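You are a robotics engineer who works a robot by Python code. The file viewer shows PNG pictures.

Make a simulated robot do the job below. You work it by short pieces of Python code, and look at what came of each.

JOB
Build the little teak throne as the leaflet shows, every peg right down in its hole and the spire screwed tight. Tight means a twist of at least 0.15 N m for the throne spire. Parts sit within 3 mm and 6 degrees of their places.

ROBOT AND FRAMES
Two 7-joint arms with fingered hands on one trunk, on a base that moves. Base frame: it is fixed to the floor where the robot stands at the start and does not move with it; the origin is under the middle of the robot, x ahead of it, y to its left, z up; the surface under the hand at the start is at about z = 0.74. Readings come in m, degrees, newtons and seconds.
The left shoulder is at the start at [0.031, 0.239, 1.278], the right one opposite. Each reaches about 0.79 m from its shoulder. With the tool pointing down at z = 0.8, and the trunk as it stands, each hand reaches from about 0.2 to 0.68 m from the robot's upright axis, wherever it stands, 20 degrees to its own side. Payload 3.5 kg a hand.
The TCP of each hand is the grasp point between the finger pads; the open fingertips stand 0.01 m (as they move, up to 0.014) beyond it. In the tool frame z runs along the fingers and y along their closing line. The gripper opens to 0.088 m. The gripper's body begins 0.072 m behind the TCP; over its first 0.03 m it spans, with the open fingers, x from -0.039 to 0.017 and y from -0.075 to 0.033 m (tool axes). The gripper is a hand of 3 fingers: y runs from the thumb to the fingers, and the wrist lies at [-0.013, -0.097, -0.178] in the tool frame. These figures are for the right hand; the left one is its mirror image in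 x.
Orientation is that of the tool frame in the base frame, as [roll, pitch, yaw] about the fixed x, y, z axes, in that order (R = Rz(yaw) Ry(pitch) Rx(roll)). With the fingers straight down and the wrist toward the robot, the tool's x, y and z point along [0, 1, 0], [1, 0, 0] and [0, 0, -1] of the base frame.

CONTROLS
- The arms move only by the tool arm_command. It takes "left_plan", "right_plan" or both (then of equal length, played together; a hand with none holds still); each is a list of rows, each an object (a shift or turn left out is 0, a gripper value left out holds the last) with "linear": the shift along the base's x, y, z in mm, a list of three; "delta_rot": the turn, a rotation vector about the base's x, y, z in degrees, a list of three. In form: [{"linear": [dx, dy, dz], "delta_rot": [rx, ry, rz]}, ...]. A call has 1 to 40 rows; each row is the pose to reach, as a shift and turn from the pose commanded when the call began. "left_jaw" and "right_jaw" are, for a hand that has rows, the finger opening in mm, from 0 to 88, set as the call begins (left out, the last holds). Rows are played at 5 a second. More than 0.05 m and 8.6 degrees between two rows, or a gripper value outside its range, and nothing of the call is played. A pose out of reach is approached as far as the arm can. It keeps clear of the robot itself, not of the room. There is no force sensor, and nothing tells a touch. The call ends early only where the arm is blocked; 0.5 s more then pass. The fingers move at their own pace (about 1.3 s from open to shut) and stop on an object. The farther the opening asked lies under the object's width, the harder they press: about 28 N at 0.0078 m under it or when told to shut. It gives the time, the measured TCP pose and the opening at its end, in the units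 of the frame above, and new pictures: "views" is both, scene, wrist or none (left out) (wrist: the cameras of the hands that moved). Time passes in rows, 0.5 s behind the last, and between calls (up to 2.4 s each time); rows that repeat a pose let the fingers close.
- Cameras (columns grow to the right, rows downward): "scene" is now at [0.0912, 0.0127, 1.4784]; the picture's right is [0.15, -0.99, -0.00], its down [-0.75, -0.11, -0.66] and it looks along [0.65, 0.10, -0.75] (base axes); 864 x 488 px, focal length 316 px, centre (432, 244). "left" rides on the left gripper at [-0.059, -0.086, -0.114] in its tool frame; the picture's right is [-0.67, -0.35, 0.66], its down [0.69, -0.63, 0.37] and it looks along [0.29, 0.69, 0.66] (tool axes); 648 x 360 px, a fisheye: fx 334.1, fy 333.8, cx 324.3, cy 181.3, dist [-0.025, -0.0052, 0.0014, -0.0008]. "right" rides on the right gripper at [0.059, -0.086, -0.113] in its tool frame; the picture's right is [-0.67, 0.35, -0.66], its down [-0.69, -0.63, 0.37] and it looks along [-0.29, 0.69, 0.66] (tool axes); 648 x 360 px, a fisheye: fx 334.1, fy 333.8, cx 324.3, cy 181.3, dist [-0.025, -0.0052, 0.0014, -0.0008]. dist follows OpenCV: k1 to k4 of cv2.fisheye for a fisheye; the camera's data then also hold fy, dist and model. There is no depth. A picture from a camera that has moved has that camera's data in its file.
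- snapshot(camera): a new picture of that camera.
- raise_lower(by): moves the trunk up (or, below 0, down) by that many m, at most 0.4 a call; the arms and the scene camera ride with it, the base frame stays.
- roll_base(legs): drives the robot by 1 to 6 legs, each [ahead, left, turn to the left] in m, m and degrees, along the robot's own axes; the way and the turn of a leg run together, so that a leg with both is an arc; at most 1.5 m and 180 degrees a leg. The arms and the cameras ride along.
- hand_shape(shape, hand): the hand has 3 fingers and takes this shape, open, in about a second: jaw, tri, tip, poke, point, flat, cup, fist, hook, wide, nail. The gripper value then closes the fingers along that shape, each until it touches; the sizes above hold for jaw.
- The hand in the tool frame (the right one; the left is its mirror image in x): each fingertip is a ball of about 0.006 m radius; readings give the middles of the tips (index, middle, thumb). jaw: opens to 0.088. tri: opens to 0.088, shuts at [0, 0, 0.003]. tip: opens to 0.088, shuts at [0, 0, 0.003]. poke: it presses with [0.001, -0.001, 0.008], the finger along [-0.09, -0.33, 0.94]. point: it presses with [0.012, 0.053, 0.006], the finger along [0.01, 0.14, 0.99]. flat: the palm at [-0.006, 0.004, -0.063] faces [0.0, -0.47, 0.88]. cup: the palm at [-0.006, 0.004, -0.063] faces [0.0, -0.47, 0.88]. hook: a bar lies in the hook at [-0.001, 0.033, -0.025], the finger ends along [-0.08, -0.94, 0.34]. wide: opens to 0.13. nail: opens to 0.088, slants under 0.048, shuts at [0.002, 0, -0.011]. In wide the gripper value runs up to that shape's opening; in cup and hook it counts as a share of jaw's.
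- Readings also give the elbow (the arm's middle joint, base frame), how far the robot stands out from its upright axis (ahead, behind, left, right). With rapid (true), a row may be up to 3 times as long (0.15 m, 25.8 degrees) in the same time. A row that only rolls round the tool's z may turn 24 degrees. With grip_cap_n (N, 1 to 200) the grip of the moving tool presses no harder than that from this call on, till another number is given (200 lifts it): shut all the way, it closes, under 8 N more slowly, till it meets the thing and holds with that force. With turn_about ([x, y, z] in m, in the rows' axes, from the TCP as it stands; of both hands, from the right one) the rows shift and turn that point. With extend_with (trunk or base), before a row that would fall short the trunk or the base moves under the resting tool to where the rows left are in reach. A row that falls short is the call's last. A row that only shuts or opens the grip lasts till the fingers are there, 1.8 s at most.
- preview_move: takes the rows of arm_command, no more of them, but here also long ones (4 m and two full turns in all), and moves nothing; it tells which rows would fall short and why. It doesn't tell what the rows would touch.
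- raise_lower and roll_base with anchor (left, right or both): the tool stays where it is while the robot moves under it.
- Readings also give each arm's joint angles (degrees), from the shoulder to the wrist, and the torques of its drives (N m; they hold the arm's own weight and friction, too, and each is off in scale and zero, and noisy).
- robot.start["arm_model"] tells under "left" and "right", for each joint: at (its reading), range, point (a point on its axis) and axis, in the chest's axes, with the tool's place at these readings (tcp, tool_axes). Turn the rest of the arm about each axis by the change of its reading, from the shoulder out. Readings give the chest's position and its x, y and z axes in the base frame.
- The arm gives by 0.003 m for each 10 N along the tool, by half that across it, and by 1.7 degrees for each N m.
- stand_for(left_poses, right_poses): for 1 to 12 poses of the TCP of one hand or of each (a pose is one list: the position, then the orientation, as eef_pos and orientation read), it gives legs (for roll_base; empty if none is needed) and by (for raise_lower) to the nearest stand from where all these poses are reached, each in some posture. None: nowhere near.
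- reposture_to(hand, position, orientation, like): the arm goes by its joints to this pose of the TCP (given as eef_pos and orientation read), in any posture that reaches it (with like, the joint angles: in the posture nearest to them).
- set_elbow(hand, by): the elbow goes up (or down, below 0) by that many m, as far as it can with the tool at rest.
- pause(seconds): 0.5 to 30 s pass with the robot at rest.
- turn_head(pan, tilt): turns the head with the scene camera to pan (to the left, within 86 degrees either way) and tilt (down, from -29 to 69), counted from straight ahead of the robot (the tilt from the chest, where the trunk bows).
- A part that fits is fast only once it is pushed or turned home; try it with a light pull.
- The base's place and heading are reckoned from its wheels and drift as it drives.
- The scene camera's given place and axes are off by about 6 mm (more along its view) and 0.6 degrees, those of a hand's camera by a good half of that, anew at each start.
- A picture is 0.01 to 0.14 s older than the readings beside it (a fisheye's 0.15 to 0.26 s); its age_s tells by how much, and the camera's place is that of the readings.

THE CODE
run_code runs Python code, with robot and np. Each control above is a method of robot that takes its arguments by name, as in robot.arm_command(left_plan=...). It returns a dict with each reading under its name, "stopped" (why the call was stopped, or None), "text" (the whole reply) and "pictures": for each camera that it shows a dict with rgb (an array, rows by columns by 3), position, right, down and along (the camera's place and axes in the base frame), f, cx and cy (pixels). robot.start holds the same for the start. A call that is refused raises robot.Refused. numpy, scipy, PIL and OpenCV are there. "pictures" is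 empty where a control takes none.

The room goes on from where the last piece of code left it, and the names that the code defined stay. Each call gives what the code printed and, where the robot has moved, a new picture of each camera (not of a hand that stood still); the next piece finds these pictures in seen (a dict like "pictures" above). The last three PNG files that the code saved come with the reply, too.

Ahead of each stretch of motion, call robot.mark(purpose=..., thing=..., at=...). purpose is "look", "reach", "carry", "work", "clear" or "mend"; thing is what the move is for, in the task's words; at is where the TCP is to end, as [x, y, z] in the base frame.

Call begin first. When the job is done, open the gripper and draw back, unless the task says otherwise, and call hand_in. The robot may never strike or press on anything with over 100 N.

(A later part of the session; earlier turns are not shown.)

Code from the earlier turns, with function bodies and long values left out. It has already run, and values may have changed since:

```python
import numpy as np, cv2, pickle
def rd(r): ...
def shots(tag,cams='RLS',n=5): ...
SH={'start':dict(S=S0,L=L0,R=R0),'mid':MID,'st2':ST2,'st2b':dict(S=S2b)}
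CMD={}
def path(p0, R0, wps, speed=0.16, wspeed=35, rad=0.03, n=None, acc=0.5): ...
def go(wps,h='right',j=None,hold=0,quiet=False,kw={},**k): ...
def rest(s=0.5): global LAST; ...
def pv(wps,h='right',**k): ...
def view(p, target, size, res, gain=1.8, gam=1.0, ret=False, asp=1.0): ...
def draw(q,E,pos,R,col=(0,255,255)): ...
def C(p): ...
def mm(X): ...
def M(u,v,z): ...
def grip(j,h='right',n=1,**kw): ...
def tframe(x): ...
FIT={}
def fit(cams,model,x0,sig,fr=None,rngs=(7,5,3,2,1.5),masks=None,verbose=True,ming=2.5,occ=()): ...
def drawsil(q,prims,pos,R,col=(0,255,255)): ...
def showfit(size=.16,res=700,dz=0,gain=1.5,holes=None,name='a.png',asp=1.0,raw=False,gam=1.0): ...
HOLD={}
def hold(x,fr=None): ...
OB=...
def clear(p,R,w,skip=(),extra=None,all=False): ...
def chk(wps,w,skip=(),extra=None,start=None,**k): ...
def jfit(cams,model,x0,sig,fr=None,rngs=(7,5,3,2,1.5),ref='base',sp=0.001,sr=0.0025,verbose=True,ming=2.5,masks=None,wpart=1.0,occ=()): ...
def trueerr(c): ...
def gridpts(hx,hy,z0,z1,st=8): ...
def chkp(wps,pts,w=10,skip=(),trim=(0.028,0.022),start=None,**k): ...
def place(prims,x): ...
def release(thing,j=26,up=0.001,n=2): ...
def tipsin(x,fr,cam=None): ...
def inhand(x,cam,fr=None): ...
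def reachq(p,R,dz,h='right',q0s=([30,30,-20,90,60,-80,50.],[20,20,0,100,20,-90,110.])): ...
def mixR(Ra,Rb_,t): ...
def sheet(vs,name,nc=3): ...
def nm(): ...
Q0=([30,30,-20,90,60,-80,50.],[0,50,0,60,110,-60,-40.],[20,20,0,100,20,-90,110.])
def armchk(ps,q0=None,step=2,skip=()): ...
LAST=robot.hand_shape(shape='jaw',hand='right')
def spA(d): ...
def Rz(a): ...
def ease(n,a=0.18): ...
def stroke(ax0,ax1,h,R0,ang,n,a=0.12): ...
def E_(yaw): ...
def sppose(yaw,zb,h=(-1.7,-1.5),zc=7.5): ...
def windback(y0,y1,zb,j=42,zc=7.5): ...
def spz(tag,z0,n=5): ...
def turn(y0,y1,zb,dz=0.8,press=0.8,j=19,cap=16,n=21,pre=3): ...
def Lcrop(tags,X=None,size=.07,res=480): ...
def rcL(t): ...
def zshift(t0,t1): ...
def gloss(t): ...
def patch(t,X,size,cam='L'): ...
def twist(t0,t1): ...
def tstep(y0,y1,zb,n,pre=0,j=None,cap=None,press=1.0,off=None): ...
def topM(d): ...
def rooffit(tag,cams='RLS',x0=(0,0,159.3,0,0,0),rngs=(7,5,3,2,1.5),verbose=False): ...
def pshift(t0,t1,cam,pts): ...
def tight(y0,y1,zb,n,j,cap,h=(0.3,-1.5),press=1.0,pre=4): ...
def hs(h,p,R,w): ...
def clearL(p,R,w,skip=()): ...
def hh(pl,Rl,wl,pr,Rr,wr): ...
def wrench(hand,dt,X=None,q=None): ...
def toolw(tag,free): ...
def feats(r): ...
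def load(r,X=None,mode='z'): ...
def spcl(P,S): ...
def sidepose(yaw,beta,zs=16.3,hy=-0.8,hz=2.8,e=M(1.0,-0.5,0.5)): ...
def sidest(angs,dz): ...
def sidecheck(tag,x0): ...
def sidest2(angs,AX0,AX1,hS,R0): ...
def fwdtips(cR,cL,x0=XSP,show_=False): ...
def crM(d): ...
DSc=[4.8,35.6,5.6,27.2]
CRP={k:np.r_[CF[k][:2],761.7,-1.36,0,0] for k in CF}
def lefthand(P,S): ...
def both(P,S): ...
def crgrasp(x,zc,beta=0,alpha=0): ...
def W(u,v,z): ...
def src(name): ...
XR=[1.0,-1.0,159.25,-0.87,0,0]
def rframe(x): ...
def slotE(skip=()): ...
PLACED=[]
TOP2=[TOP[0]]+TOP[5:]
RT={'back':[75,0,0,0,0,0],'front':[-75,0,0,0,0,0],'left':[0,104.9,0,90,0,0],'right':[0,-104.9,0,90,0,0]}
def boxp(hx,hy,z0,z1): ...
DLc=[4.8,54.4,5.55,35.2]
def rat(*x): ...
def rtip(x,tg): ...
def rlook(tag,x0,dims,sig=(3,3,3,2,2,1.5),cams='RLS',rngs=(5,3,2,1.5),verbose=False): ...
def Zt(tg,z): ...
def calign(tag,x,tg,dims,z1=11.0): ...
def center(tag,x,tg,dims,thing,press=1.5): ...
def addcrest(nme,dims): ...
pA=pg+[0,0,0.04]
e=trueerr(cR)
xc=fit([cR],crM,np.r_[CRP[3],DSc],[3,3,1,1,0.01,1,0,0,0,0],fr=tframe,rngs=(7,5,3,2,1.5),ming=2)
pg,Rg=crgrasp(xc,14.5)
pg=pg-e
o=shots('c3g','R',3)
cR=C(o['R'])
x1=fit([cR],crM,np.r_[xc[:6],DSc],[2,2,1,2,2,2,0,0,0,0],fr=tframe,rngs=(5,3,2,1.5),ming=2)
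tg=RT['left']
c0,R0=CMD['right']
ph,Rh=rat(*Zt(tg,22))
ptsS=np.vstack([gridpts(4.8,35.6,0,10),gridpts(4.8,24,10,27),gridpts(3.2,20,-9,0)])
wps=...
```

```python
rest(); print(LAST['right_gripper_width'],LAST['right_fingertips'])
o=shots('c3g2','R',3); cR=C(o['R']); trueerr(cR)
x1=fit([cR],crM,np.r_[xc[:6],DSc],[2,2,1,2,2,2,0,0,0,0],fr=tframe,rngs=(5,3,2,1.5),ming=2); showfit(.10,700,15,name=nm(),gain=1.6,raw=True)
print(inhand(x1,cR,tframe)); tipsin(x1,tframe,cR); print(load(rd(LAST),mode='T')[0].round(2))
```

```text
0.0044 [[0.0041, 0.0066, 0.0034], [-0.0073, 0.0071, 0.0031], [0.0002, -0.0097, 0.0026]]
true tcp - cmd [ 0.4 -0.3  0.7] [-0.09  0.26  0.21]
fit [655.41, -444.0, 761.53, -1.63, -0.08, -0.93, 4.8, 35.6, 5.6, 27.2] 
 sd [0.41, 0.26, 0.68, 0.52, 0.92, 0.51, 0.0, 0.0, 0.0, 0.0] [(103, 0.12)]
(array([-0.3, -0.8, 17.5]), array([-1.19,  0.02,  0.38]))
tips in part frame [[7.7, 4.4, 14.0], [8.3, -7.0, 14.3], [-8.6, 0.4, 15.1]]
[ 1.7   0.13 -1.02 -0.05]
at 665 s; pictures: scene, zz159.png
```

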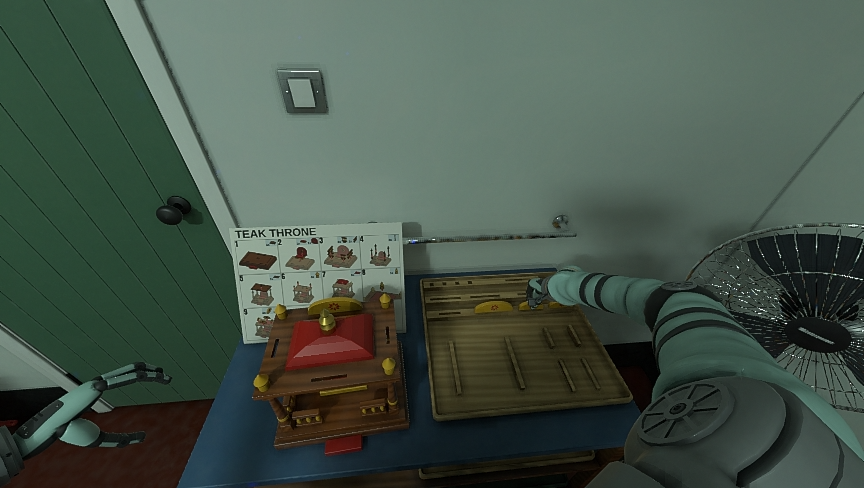

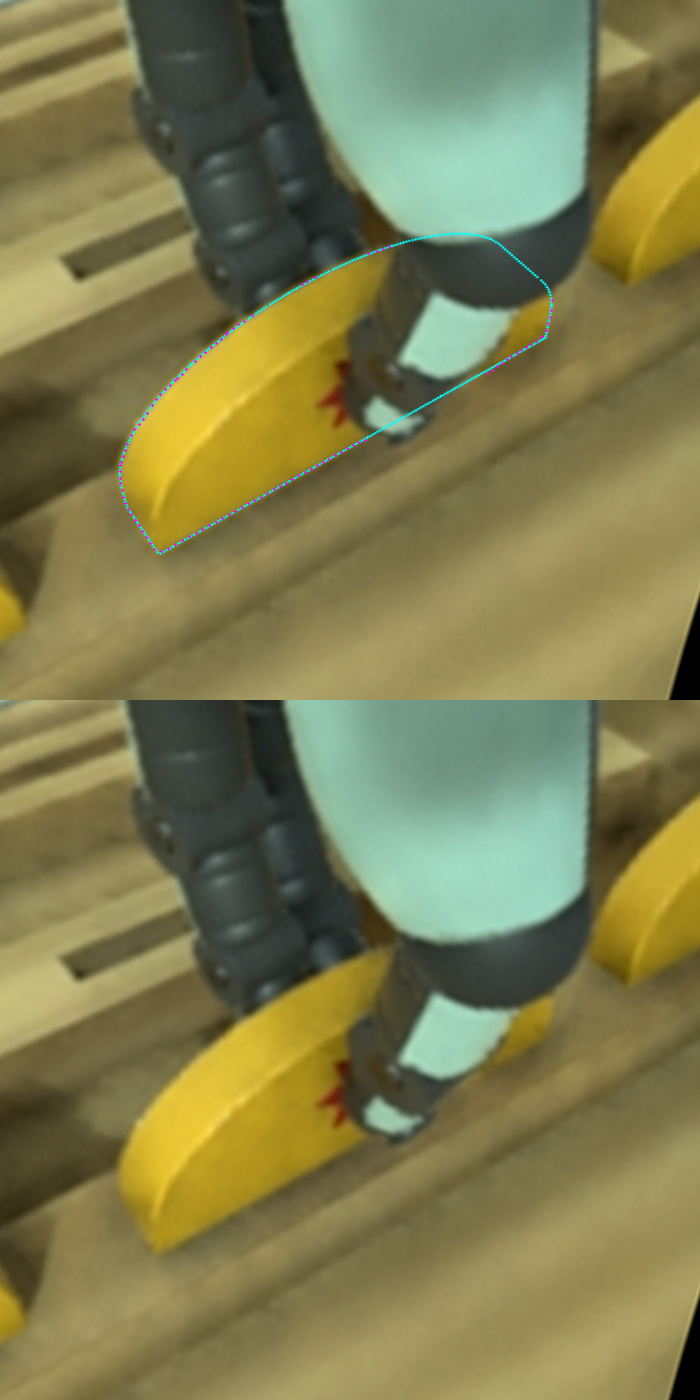

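```python
hold(x1,tframe); ph,Rh=rat(*Zt(tg,20))
wps=[(c0+[0,0,0.035],R0),(M(630,-410,900),R0),(M(560,-200,1060),mixR(R0,Rh,0.4)),(M(520,40,1085),mixR(R0,Rh,0.85)),(ph+M(8,-5,75),Rh),(ph+[0,0,0.02],Rh),(ph,Rh)]
robot.mark(purpose="carry",thing="short crest",at=rat(*tg)[0].tolist())
go(wps,speed=0.2,rad=0.04,acc=0.3)
x=rlook('c3_h',Zt(tg,20),DSc,rngs=(7,5,3,2,1.5),sig=(3,3,3,4,3,3),verbose=True); showfit(.13,640,5,name=nm(),gain=1.6,raw=True); print(inhand(x,FIT['cams'][0],rframe), LAST['right_fingertips'])
```

```text
part in tool [-0.6 -0.5 16.8] [-0.9 -0.1  0.2]
right at [475.7 169.5 975.8] err uvz [-0.1  2.2  1.1] rot [-0.1 -0.2 -0.1] w 0.0052 q [65, 28, -58, 77, 93, -68, 4] elb [ 0.417 -0.202  1.153]
fit [-0.57, 104.72, 19.28, 85.34, 1.11, 3.9, 4.8, 35.6, 5.6, 27.2] 
 sd [0.12, 0.13, 0.18, 0.25, 0.39, 0.43, 0.0, 0.0, 0.0, 0.0]
   right [ 0.6  0.1 -0.   1.  -1.6  0.2] (118, 0.17) [(110, 0.41), (390, 0.48)]
   left [ 0.3  1.3 -2.3 -2.5 -1.4 -1.5] (38, 0.16) [(48, 0.15), (403, 0.27)]
   scene [ 0.2 -0.2 -0.9 -0.3 -0.5 -0.3] (24, 0.2) [(46, 0.19), (335, 0.21)]
(array([-0.5, -2.4, 16.6]), array([2.49, 1.32, 4.77])) [[0.0043, 0.0059, 0.0018], [-0.0079, 0.0057, 0.0017], [0.0019, -0.0099, 0.0018]]
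at 671 s; pictures: scene, right, zz160.png
```

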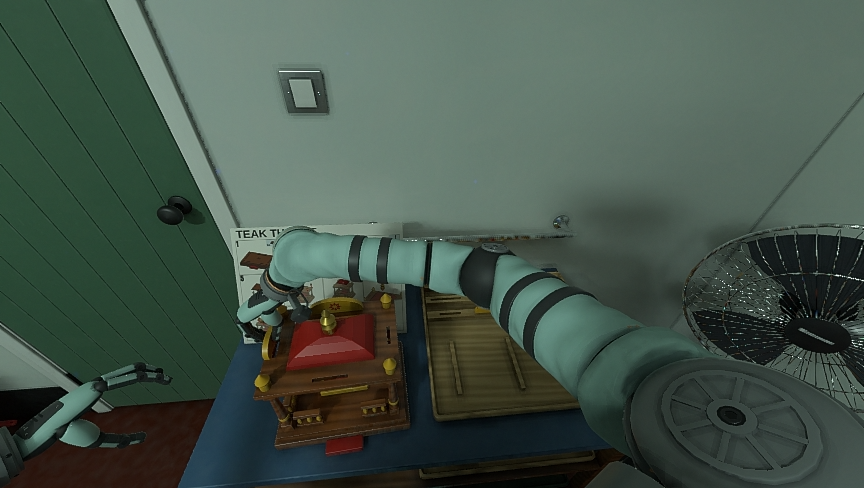

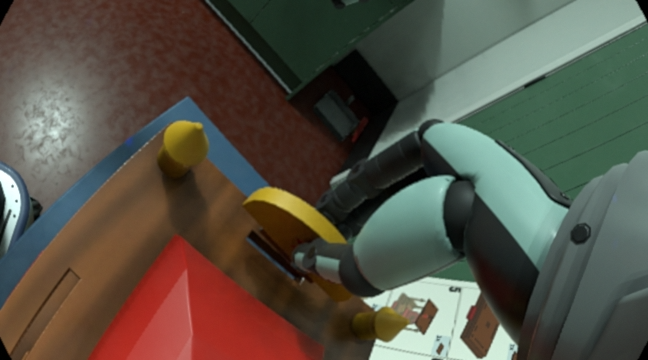

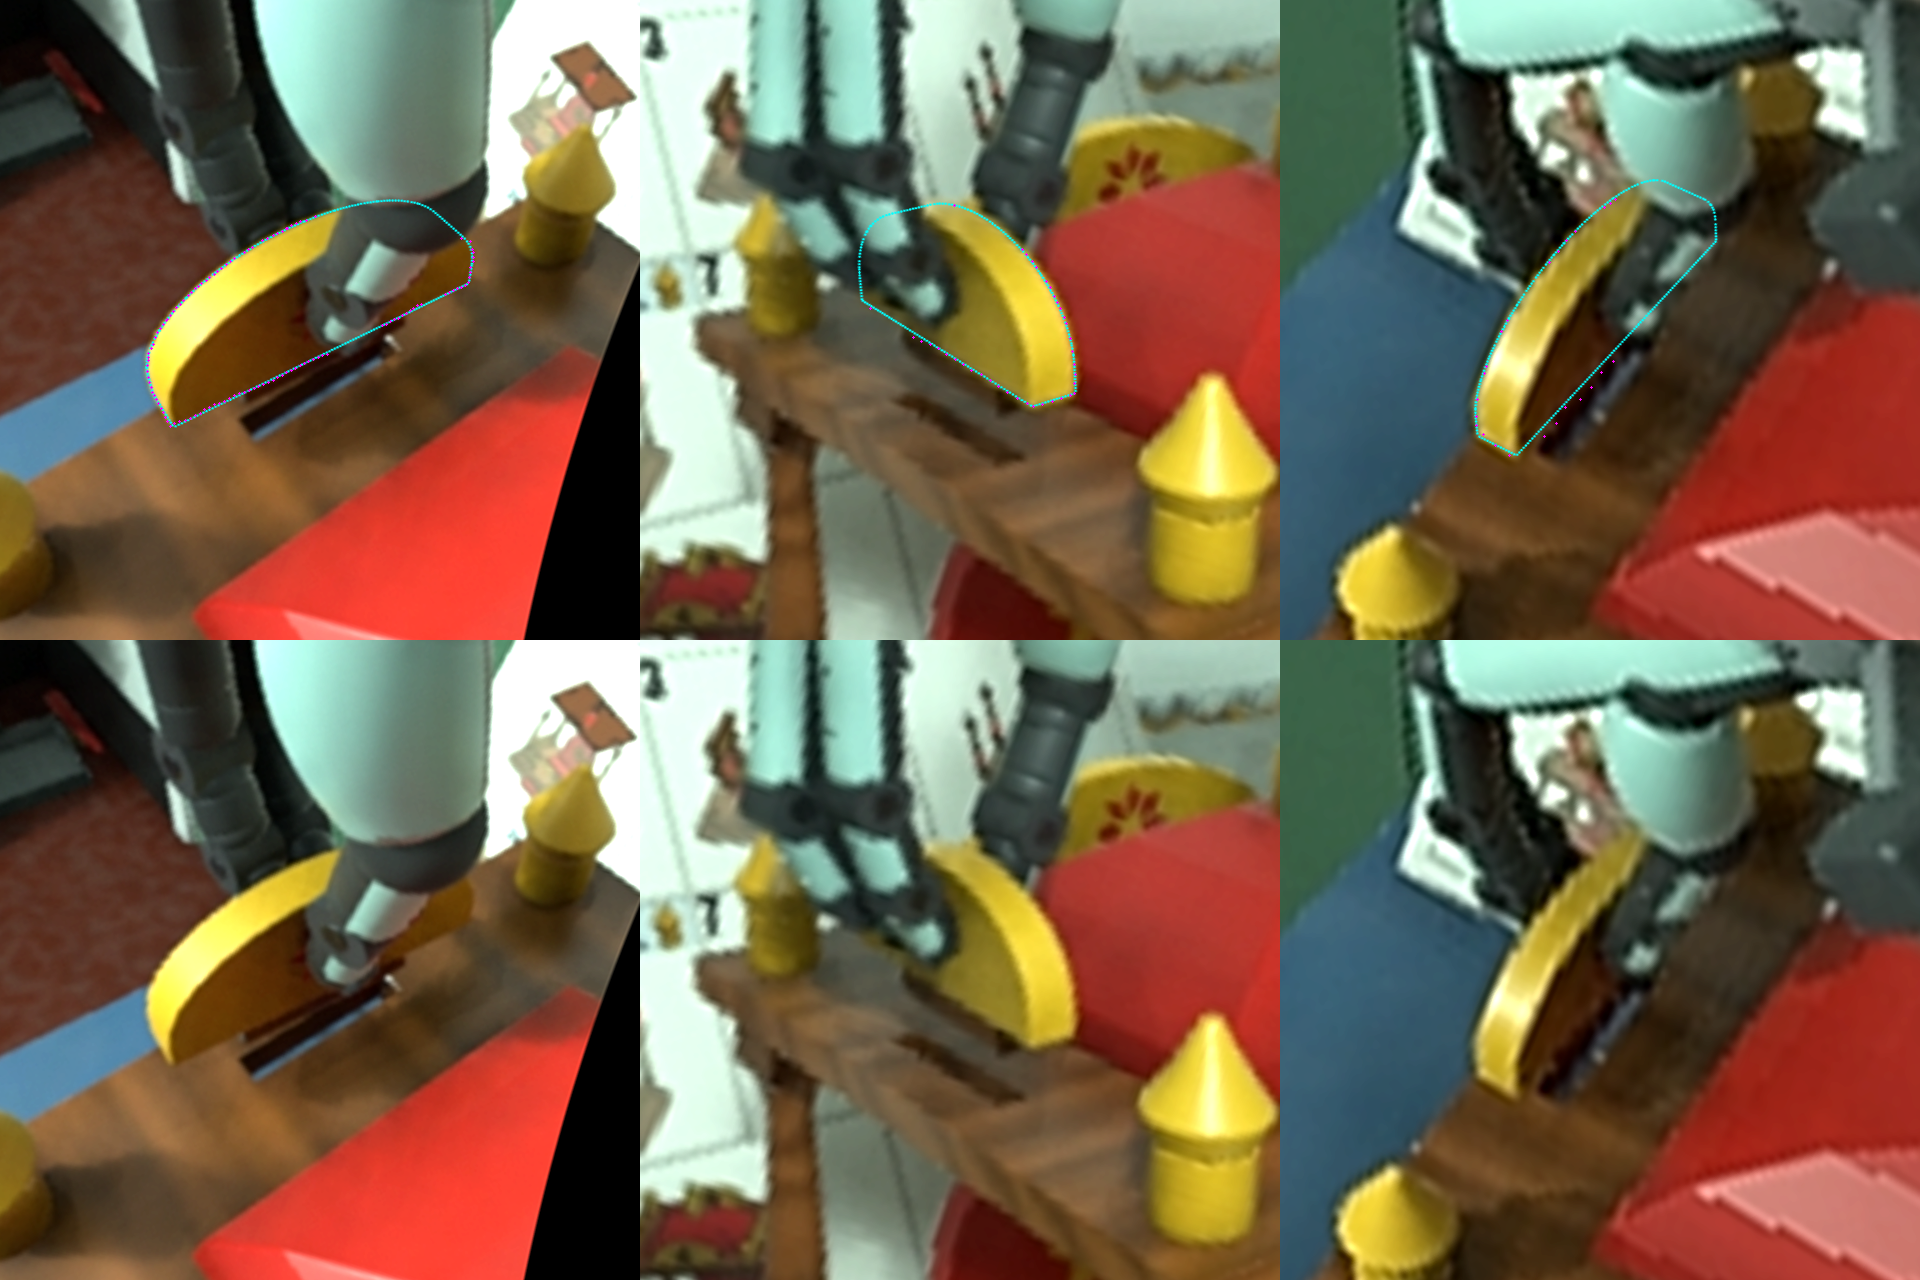

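```python
def aligned(x,tg,tol=0.9):
    e_=rtip(x,tg); return np.abs(e_[:2]).max()<tol and abs(x[3]-tg[3])<1.5 and np.abs(x[4:6]).max()<2.5
x=calign('c3_h2',x,tg,DSc,z1=10.8)
if aligned(x,tg):
    ok,x=center('c3',x,tg,DSc,'short crest',press=1.8); print(ok)
showfit(.11,640,10,name=nm(),gain=1.6,raw=True)
```

```text
part in tool [-0.  -0.6 17.6] [2.9 1.2 4.9]
fit [0.54, 103.57, 11.0, 90.61, 0.06, 0.57, 4.8, 35.6, 5.6, 27.2] 
 sd [0.12, 0.13, 0.15, 0.23, 0.31, 0.42, 0.0, 0.0, 0.0, 0.0]
   right [ 0.3 -0.2  1.1 -1.1 -1.   1.7] (101, 0.16) [(82, 0.27), (392, 0.37)]
   left [ 0.4  1.2 -2.1 -2.6 -1.5 -1.4] (48, 0.19) [(41, 0.11), (411, 0.29)]
   scene [ 0.3  0.1 -0.5 -0.3 -0.4 -0.1] (27, 0.29) [(41, 0.25), (335, 0.24)]
over [  0.54 103.57  11.    90.61   0.06   0.57] tip [-1.41 -0.53  2.8 ]
at 674 s; pictures: scene, right, zz161.png
```

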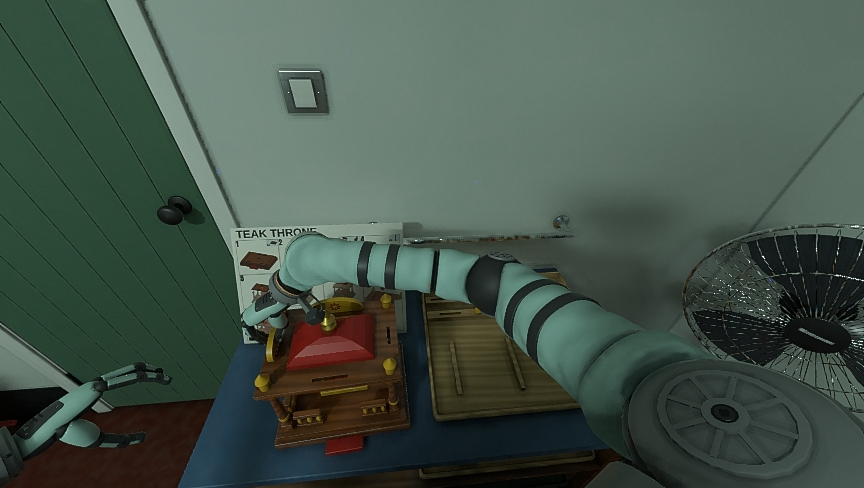

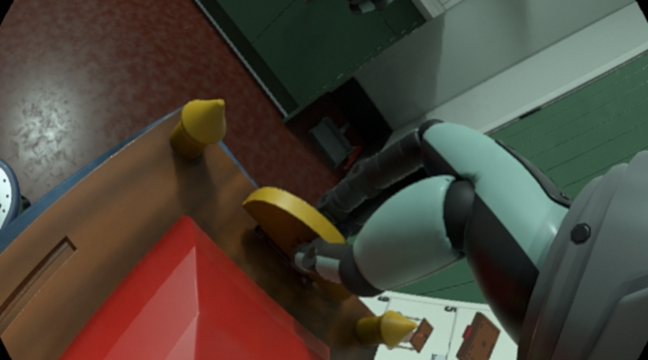

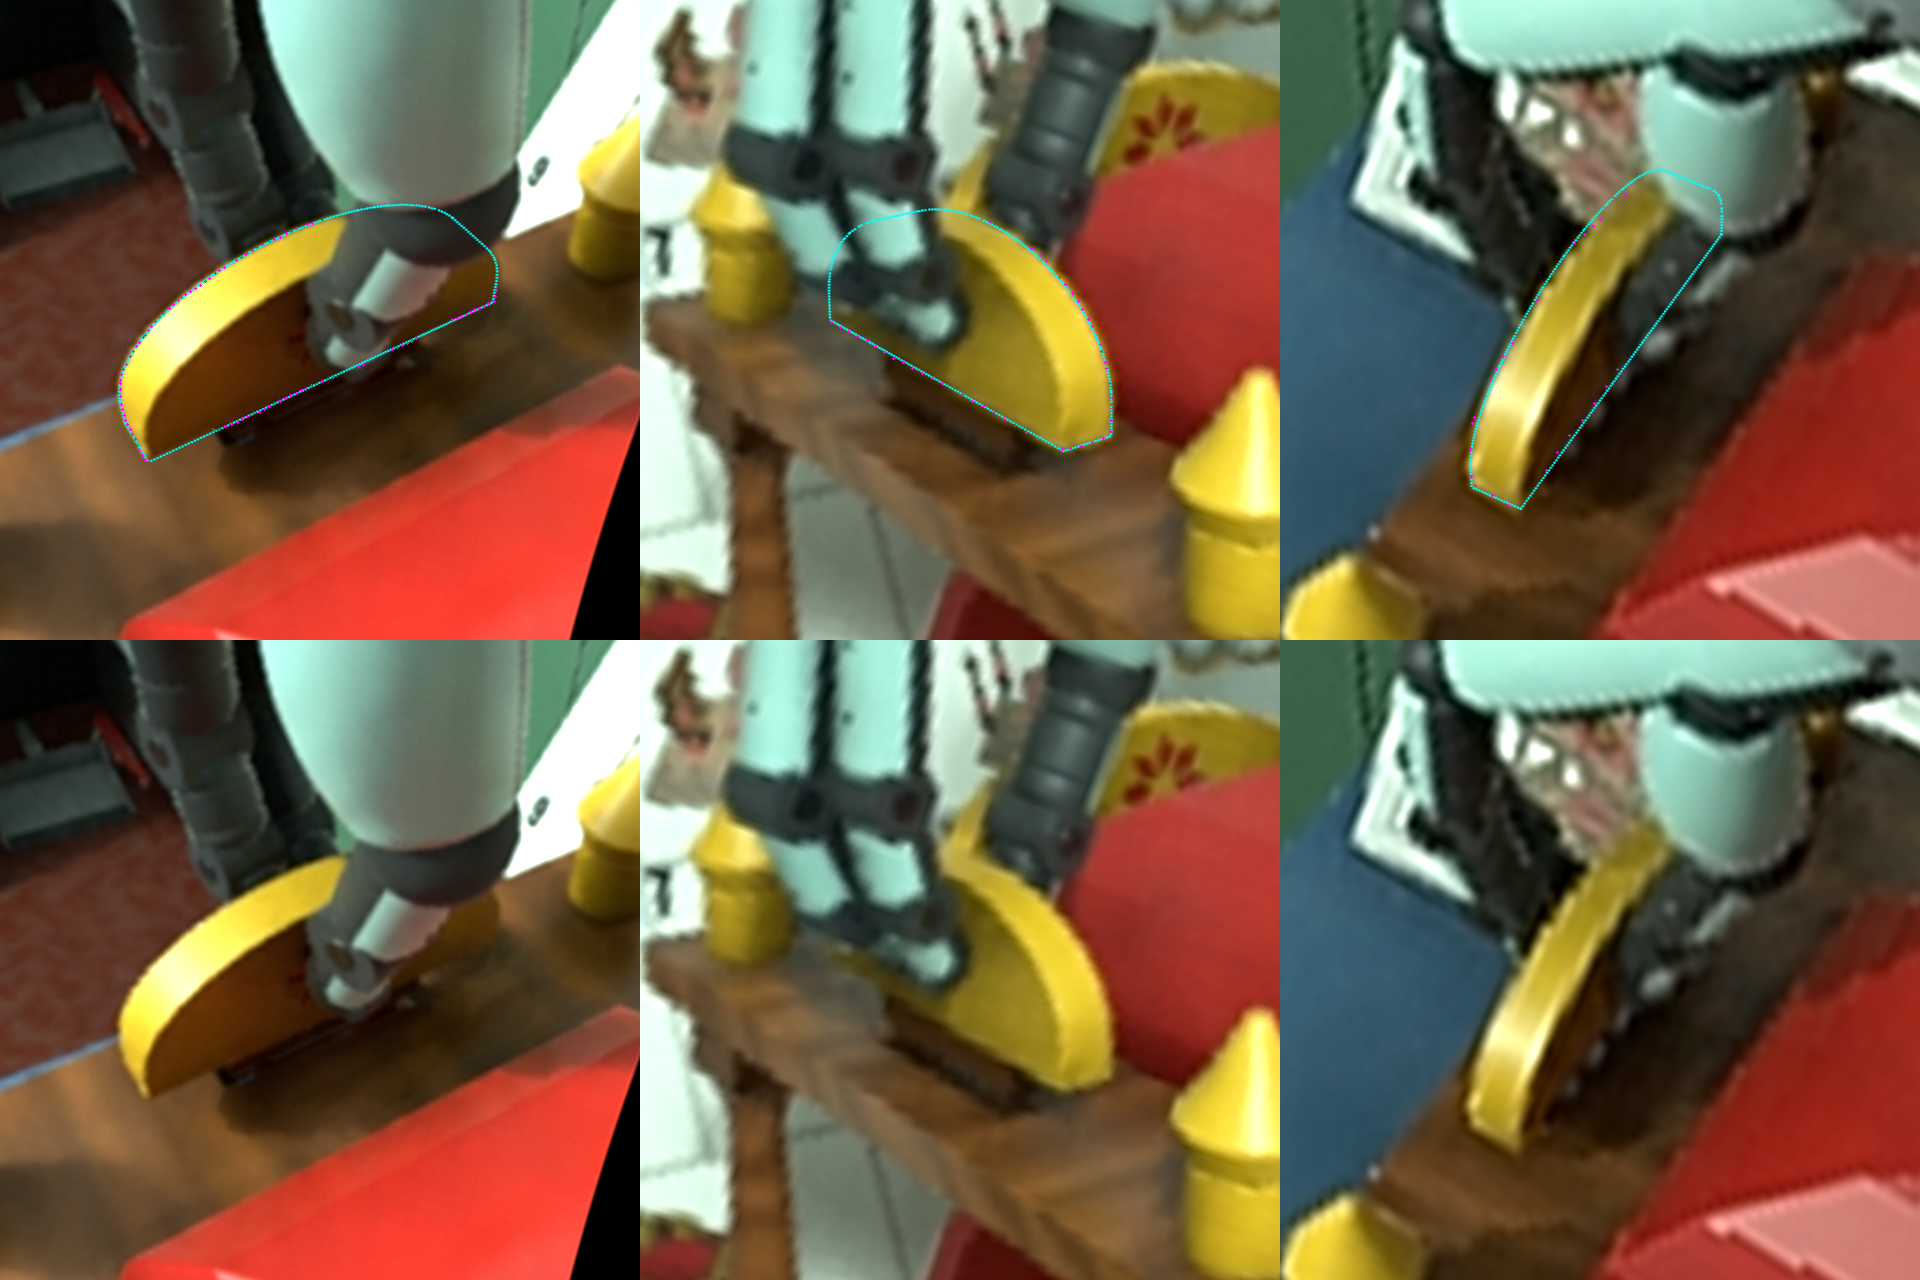

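```python
ok,x=center('c3',x,tg,DSc,'short crest',press=1.8); print(ok)
showfit(.11,640,10,name=nm(),gain=1.6,raw=True)
```

```text
part in tool [-0.4 -2.  17.3] [3.5 1.3 4.2]
enter [ -0.04 104.6    4.64  90.54   0.92   0.24] tip [-0.34  0.17 -3.56] F [-0.63  0.62 -0.15 -0.01]
right at [475.3 167.2 956.4] err uvz [-0.  -0.3  3.2] rot [-0.2 -0.4 -0.1] w 0.0045 q [61, 28, -56, 76, 93, -63, -6] elb [ 0.407 -0.214  1.136]
down [  0.01 104.43   1.19  90.13  -0.19   1.04] F [-0.37  0.32  5.72 -0.01]
False
at 677 s; pictures: scene, right, zz162.png
```

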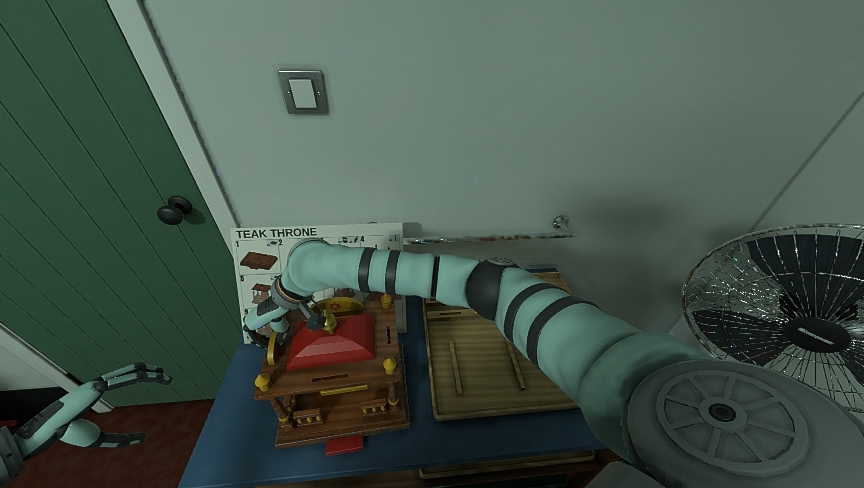

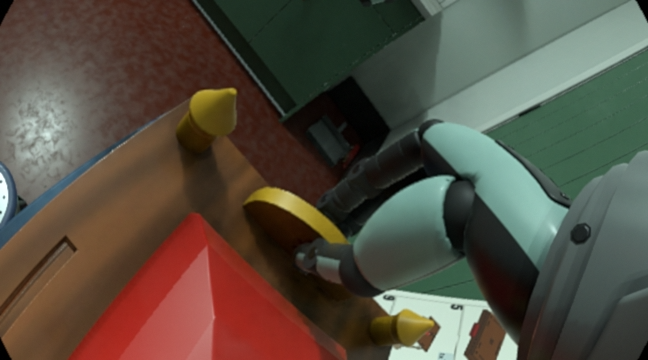

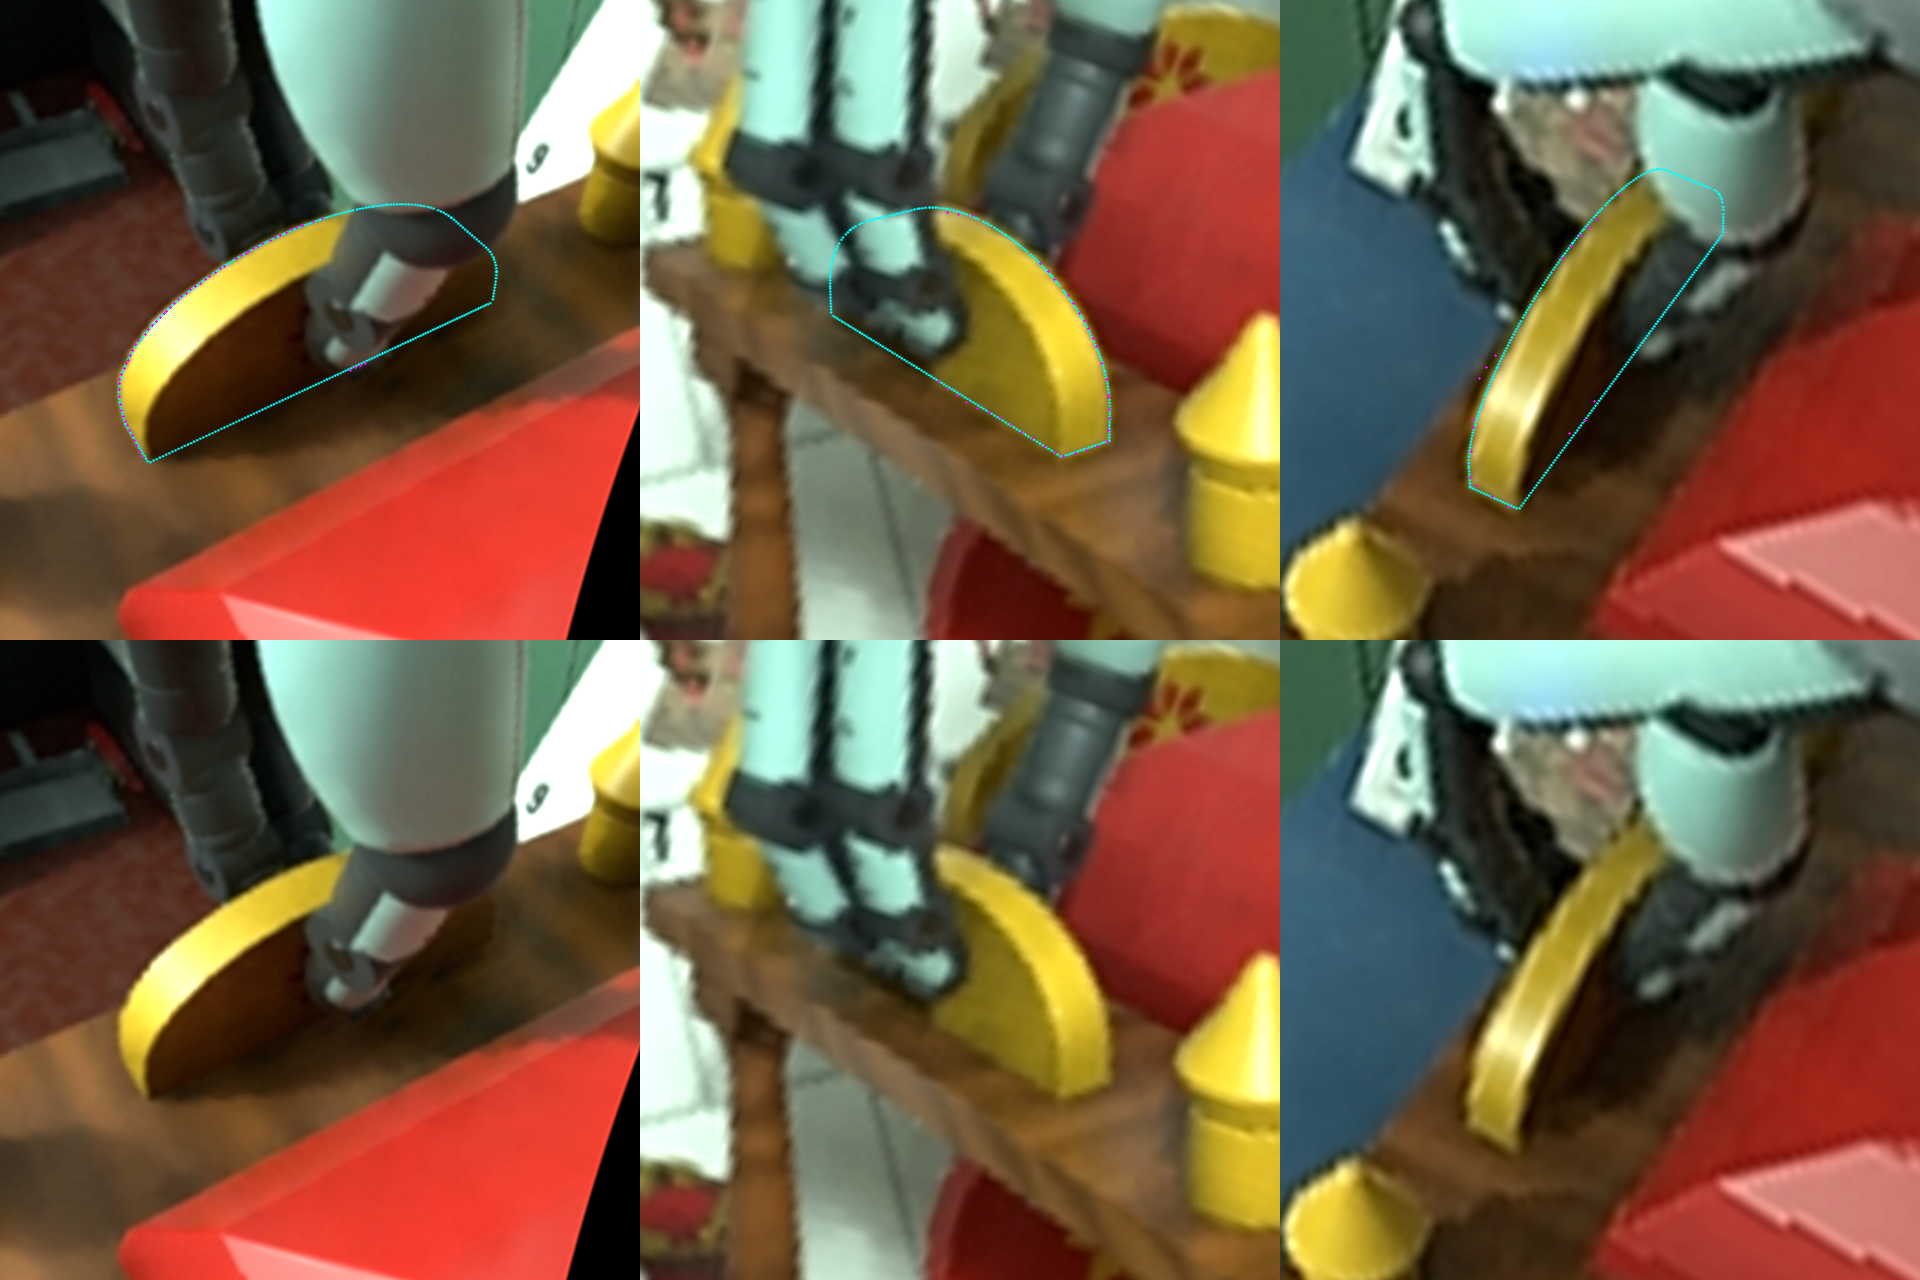

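```python
cs=[C(SH['c3_d'][c]) for c in 'RLS']
xf=jfit(cs,crM,np.r_[0,104.9,0.5,90,0,0,DSc],[.4,.4,3,1,1,1,.5,.7,1,1.5],fr=rframe,ref='top',sp=0.0015,sr=0.003,rngs=(4,3,2,1.5))
cL=FIT['cams'][1]; X=rframe([-22,104.9,3,0,0,0])[0]; qs=[]
for z in (None,0,1.2):
    q=view(cL,X,.05,640,gain=2.0,ret=True)
    if z is not None: drawsil(q,crM(DSc),*rframe([0,104.9,z,90,0,0]))
    qs.append(q['rgb'])
for t in ('c3_pre','c3_h2','c3_i'):
    jfit([C(SH[t]['L'])],None,np.zeros(6),np.zeros(6),ref='top',verbose=False,sp=0.0015,sr=0.003); q=view(FIT['cams'][0],X,.05,640,gain=2.0,ret=True)
    if t=='c3_pre': draw(q,slotE(),*rframe([0]*6),col=(0,255,0))
    qs.append(q['rgb'])
sheet(qs,nm(),3); print(np.linalg.norm(cL['position']-X), np.degrees(np.arcsin((cL['position']-X)[2]/np.linalg.norm(cL['position']-X))))
```

```text
fit [0.03, 104.65, 0.7, 90.18, 0.38, 0.26, 4.82, 35.56, 5.71, 27.79] 
 sd [0.34, 0.21, 0.32, 0.43, 0.63, 0.65, 0.21, 0.36, 0.67, 0.45]
   right [-0.3 -0.1  1.2 -2.1 -3.5  1.3] (61, 0.13) [(75, 0.32), (382, 0.42)]
   left [-0.   1.6 -2.4 -2.3 -1.4 -1.8] (37, 0.09) [(28, 0.11), (403, 0.27)]
   scene [ 0.2  0.1 -0.4 -0.3 -0.9 -0.5] (18, 0.24) [(40, 0.18), (335, 0.22)]
0.3167001521065721 25.041820960063898
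at 677 s; pictures: zz163.png
```

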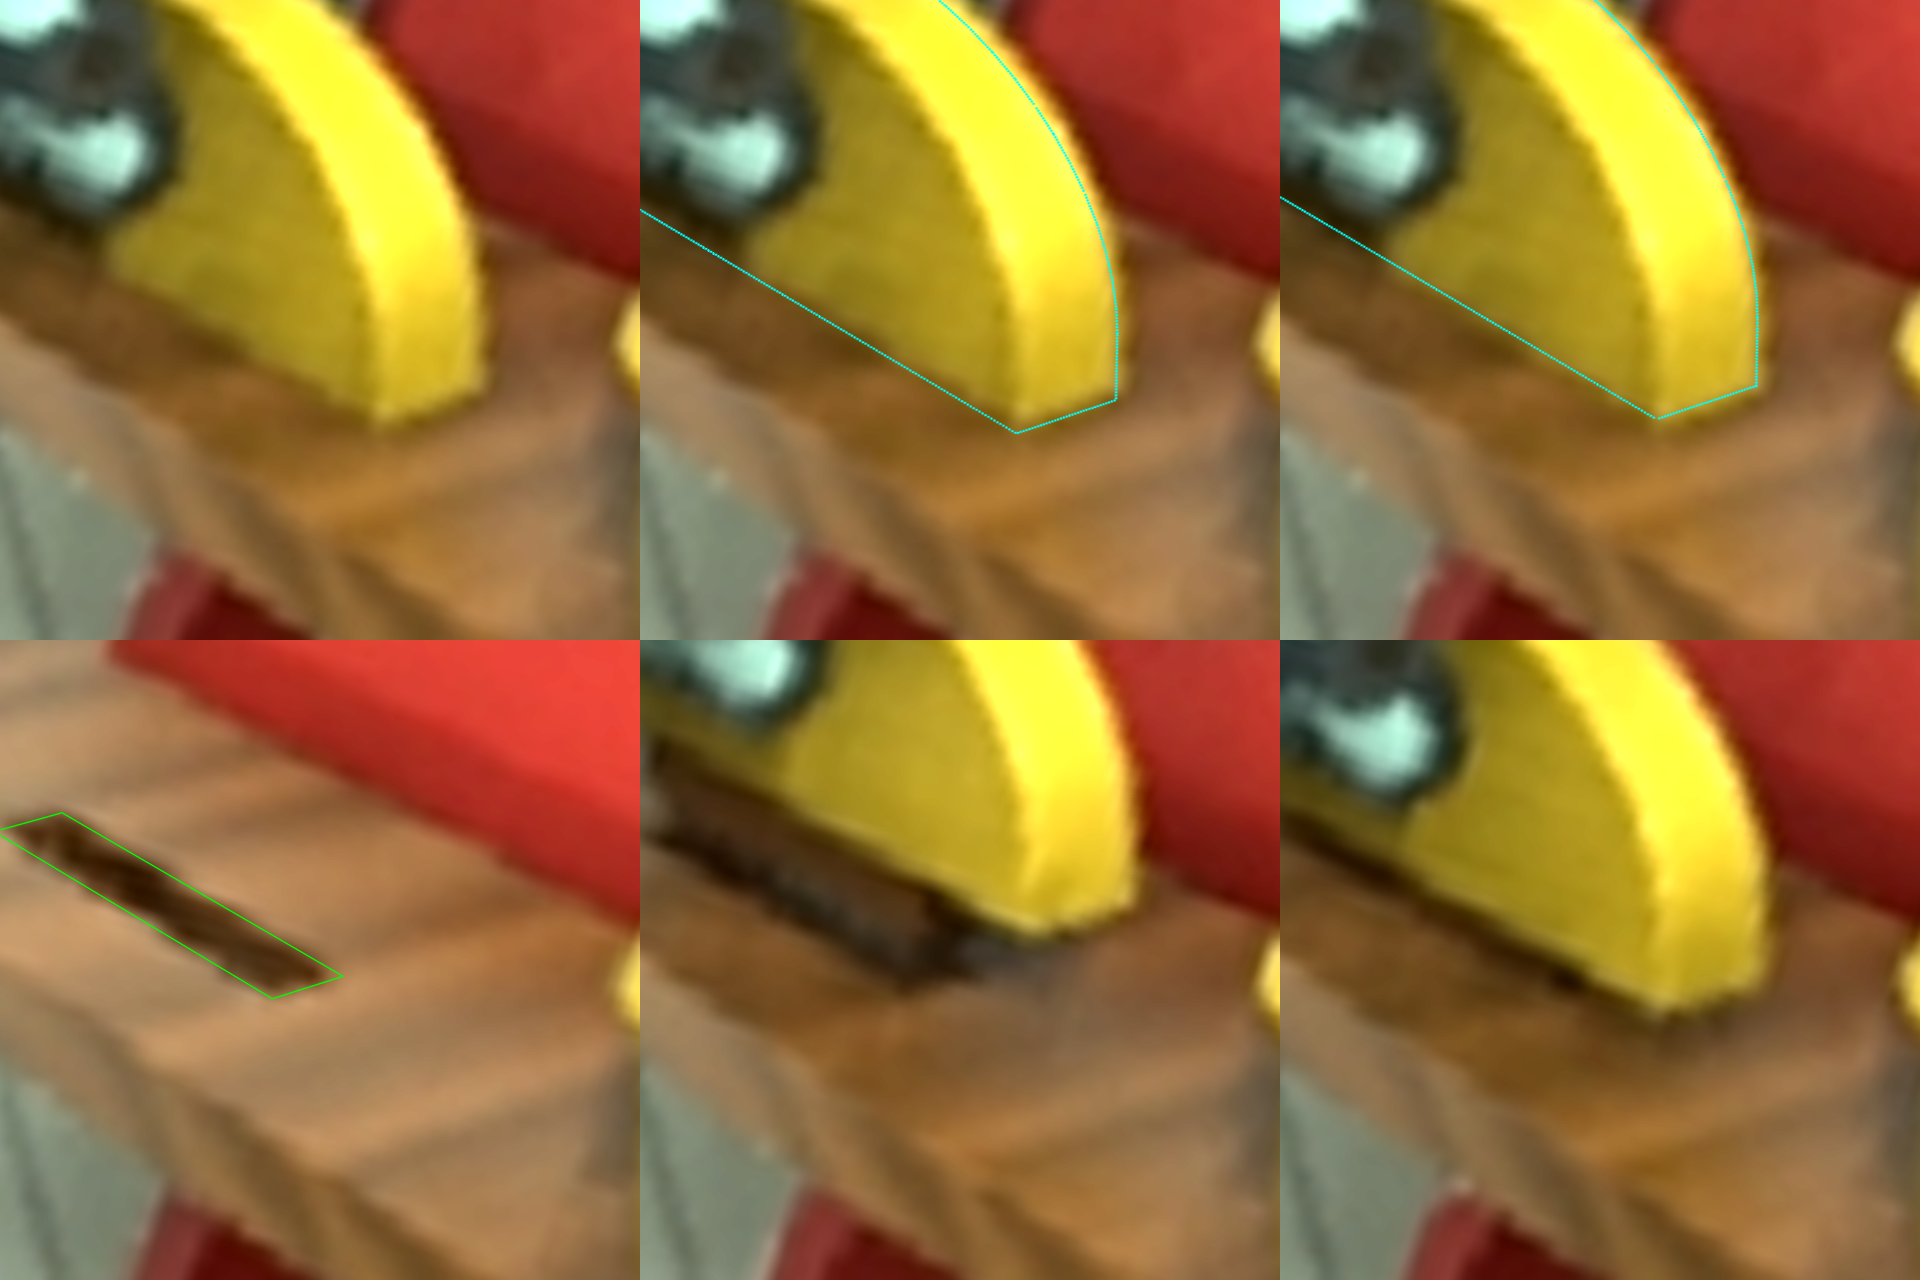

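```python
DSc=[4.8,35.6,5.7,27.8]; DLc=[4.8,54.4,5.7,35.8]; TOP2[-1]=place(crM(DLc),Zt(RT['back'],0.4))[0]
PLACED.append('left'); c0,R0=CMD['right']; HS=dict(HOLD)
for b,a in ((0,0),(-8,0),(-15,0),(0,-5),(0,-8),(-8,-4)):
    pg,Rg=crgrasp(CRP[4],14.5,b,a); pA=pg+[0,0,0.04]
    wps=[(c0+[0,0,0.04],R0),(c0+M(10,-10,100),R0),(M(530,30,1085),mixR(R0,Rg,0.2)),(M(580,-250,1040),mixR(R0,Rg,0.6)),(pA+[0,0,0.04],Rg),(pA,Rg)]
    print(b,a,clear(pg,Rg,12,skip=('crest4',),all=True)[:2]); pv(wps+[(pg,Rg)],speed=0.22,rad=0.04)
    p_,R_=tframe(CRP[4]); HOLD['p']=Rg.T@(p_-pg); HOLD['R']=Rg.T@R_; p,R=rat(*RT['right']); print('   at slot',clear(p,R,18,extra=both,all=True,skip=('roof',))[:2],reachq(p,R,0,q0s=Q0) if False else '')
HOLD.update(HS)
```

```text
0 0 [('rack1', np.float64(8.2)), ('tray', np.float64(23.2))]
24 every row is in reach
   at slot [('dome', np.float64(8.9)), ('finBR', np.float64(50.5))] 
-8 0 [('rack1', np.float64(7.4)), ('tray', np.float64(22.4))]
24 every row is in reach
   at slot [('dome', np.float64(8.2)), ('finFR', np.float64(47.9))] 
-15 0 [('rack1', np.float64(6.7)), ('tray', np.float64(21.7))]
24 every row is in reach
   at slot [('dome', np.float64(7.4)), ('finFR', np.float64(43.2))] 
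0 -5 [('rack1', np.float64(8.7)), ('tray', np.float64(23.6))]
24 every row is in reach
   at slot [('dome', np.float64(9.8)), ('finBR', np.float64(50.0))] 
0 -8 [('rack1', np.float64(8.0)), ('tray', np.float64(23.0))]
24 every row is in reach
   at slot [('dome', np.float64(10.2)), ('finBR', np.float64(49.7))] 
-8 -4 [('rack1', np.float64(8.2)), ('tray', np.float64(23.2))]
24 every row is in reach
   at slot [('dome', np.float64(9.3)), ('finFR', np.float64(47.1))]
at 677 s; pictures: scene
```

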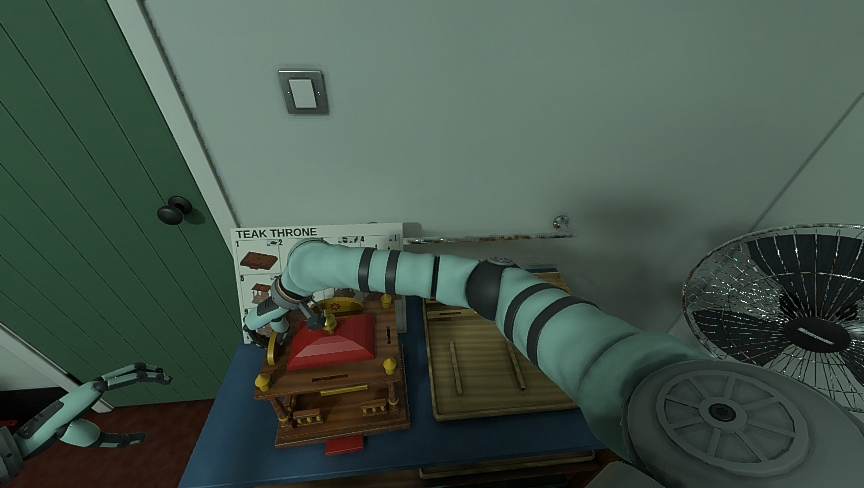

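```python
print([ (j.get('range')) for j in robot.start['arm_model']['right']['joints']] if 'joints' in robot.start['arm_model']['right'] else robot.start['arm_model']['right'].keys())
for b,a in ((0,0),(-10,0),(0,-6)):
    pg,Rg=crgrasp(CRP[4],14.5,b,a); pA=pg+[0,0,0.04]
    wps=[(c0+[0,0,0.04],R0),(c0+M(10,-10,100),R0),(M(530,30,1085),mixR(R0,Rg,0.2)),(M(580,-250,1040),mixR(R0,Rg,0.6)),(pA+[0,0,0.04],Rg),(pA,Rg)]
    armchk(path(c0,R0,wps+[(pg,Rg)],speed=0.22,rad=0.04)); chk(wps,18,extra=both,skip=('roof',),rad=0.04,start=(c0+[0,0,0.03],R0))
```

```text
dict_keys(['at', 'range', 'point', 'axis', 'slides', 'tcp', 'tool_axes'])
arm (90, 'stud', [475.3, 167.5, 962.2]) end q [30, 54, -33, 11, 126, -33, -41] elbow [ 347.6 -405.2 1103.5] wrist [ 554.3 -541.7  957.8]
min clear 22.5 crest4 at [ 654.1 -533.8  819.2]
arm (90, 'stud', [475.3, 167.5, 962.2]) end q [25, 60, -46, 32, 93, -21, -2] elbow [ 328.7 -439.  1113.3] wrist [ 557.8 -512.7  956.3]
min clear 21.6 crest4 at [ 654.1 -533.3  819. ]
arm (90, 'stud', [475.3, 167.5, 962.2]) end q [21, 55, -19, 24, 115, -27, -40] elbow [ 318.1 -432.5 1092.6] wrist [ 538.7 -543.8  945.8]
min clear 22.7 crest4 at [ 653.8 -533.8  819.2]
at 677 s; pictures: none, as the robot has not moved
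```

```python
pg,Rg=crgrasp(CRP[4],14.5,-10,0); pA=pg+[0,0,0.04]
wps=[(c0+[0,0,0.04],R0),(c0+M(10,-10,100),R0),(M(530,30,1085),mixR(R0,Rg,0.2)),(M(580,-250,1040),mixR(R0,Rg,0.6)),(pA+[0,0,0.04],Rg),(pA,Rg)]
release('short crest',j=19,up=0.0022,n=3)
robot.mark(purpose="reach",thing="short crest",at=pg.tolist())
go(wps,speed=0.22,rad=0.04,acc=0.35); rest()
o=shots('c4_pre','RLS',4); cR=C(o['R']); e=trueerr(cR)
xc=fit([cR],crM,np.r_[CRP[4],DSc],[3,3,1,1,0.01,1,0,0,0,0],fr=tframe,rngs=(7,5,3,2,1.5),ming=2); showfit(.13,700,15,name=nm(),gain=1.6)
xr=rooffit('c4_pre','LS')
xb=jfit([C(o[c]) for c in 'LS'],crM,np.r_[RT['left'],DSc],[2,2,2,2,2,2,0,0,0,0],fr=rframe,ref='top',sp=0.0015,sr=0.003,rngs=(5,3,2,1.5)); showfit(.12,640,10,name=nm(),gain=1.6,raw=True)
```

```text
right at [ 655.8 -535.1  820.1] err uvz [ 1.6 -1.8  1.1] rot [-0.2  0.1 -0.1] w 0.0202 q [23, 72, -52, 48, 82, -23, 20] elb [ 0.32  -0.476  1.157]
true tcp - cmd [ 2.2 -2.4 -0.6] [-0.01  0.23 -0.1 ]
fit [655.15, -534.97, 760.75, -1.45, 0.0, -0.83, 4.8, 35.6, 5.7, 27.8] 
 sd [0.21, 0.2, 0.42, 0.15, 0.01, 0.32, 0.0, 0.0, 0.0, 0.0] [(131, 0.09)]
c4_pre roof [  1.29  -1.18 158.96  -0.75  -0.17   0.04] sd [0.35 0.34 0.36 0.09 0.11 0.11]
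fit [-0.03, 104.72, 0.69, 90.25, 0.29, 1.12, 4.8, 35.6, 5.7, 27.8] 
 sd [0.42, 0.31, 0.25, 0.34, 0.43, 0.92, 0.0, 0.0, 0.0, 0.0]
   left [-0.6  1.5 -2.  -2.  -1.2  1. ] (72, 0.17) [(28, 0.09), (493, 0.26)]
   scene [ 0.4 -0.1 -0.9 -0.3 -0.4 -0.1] (35, 0.26) [(40, 0.26), (427, 0.22)]
at 684 s; pictures: scene, right, zz164.png, zz165.png
```

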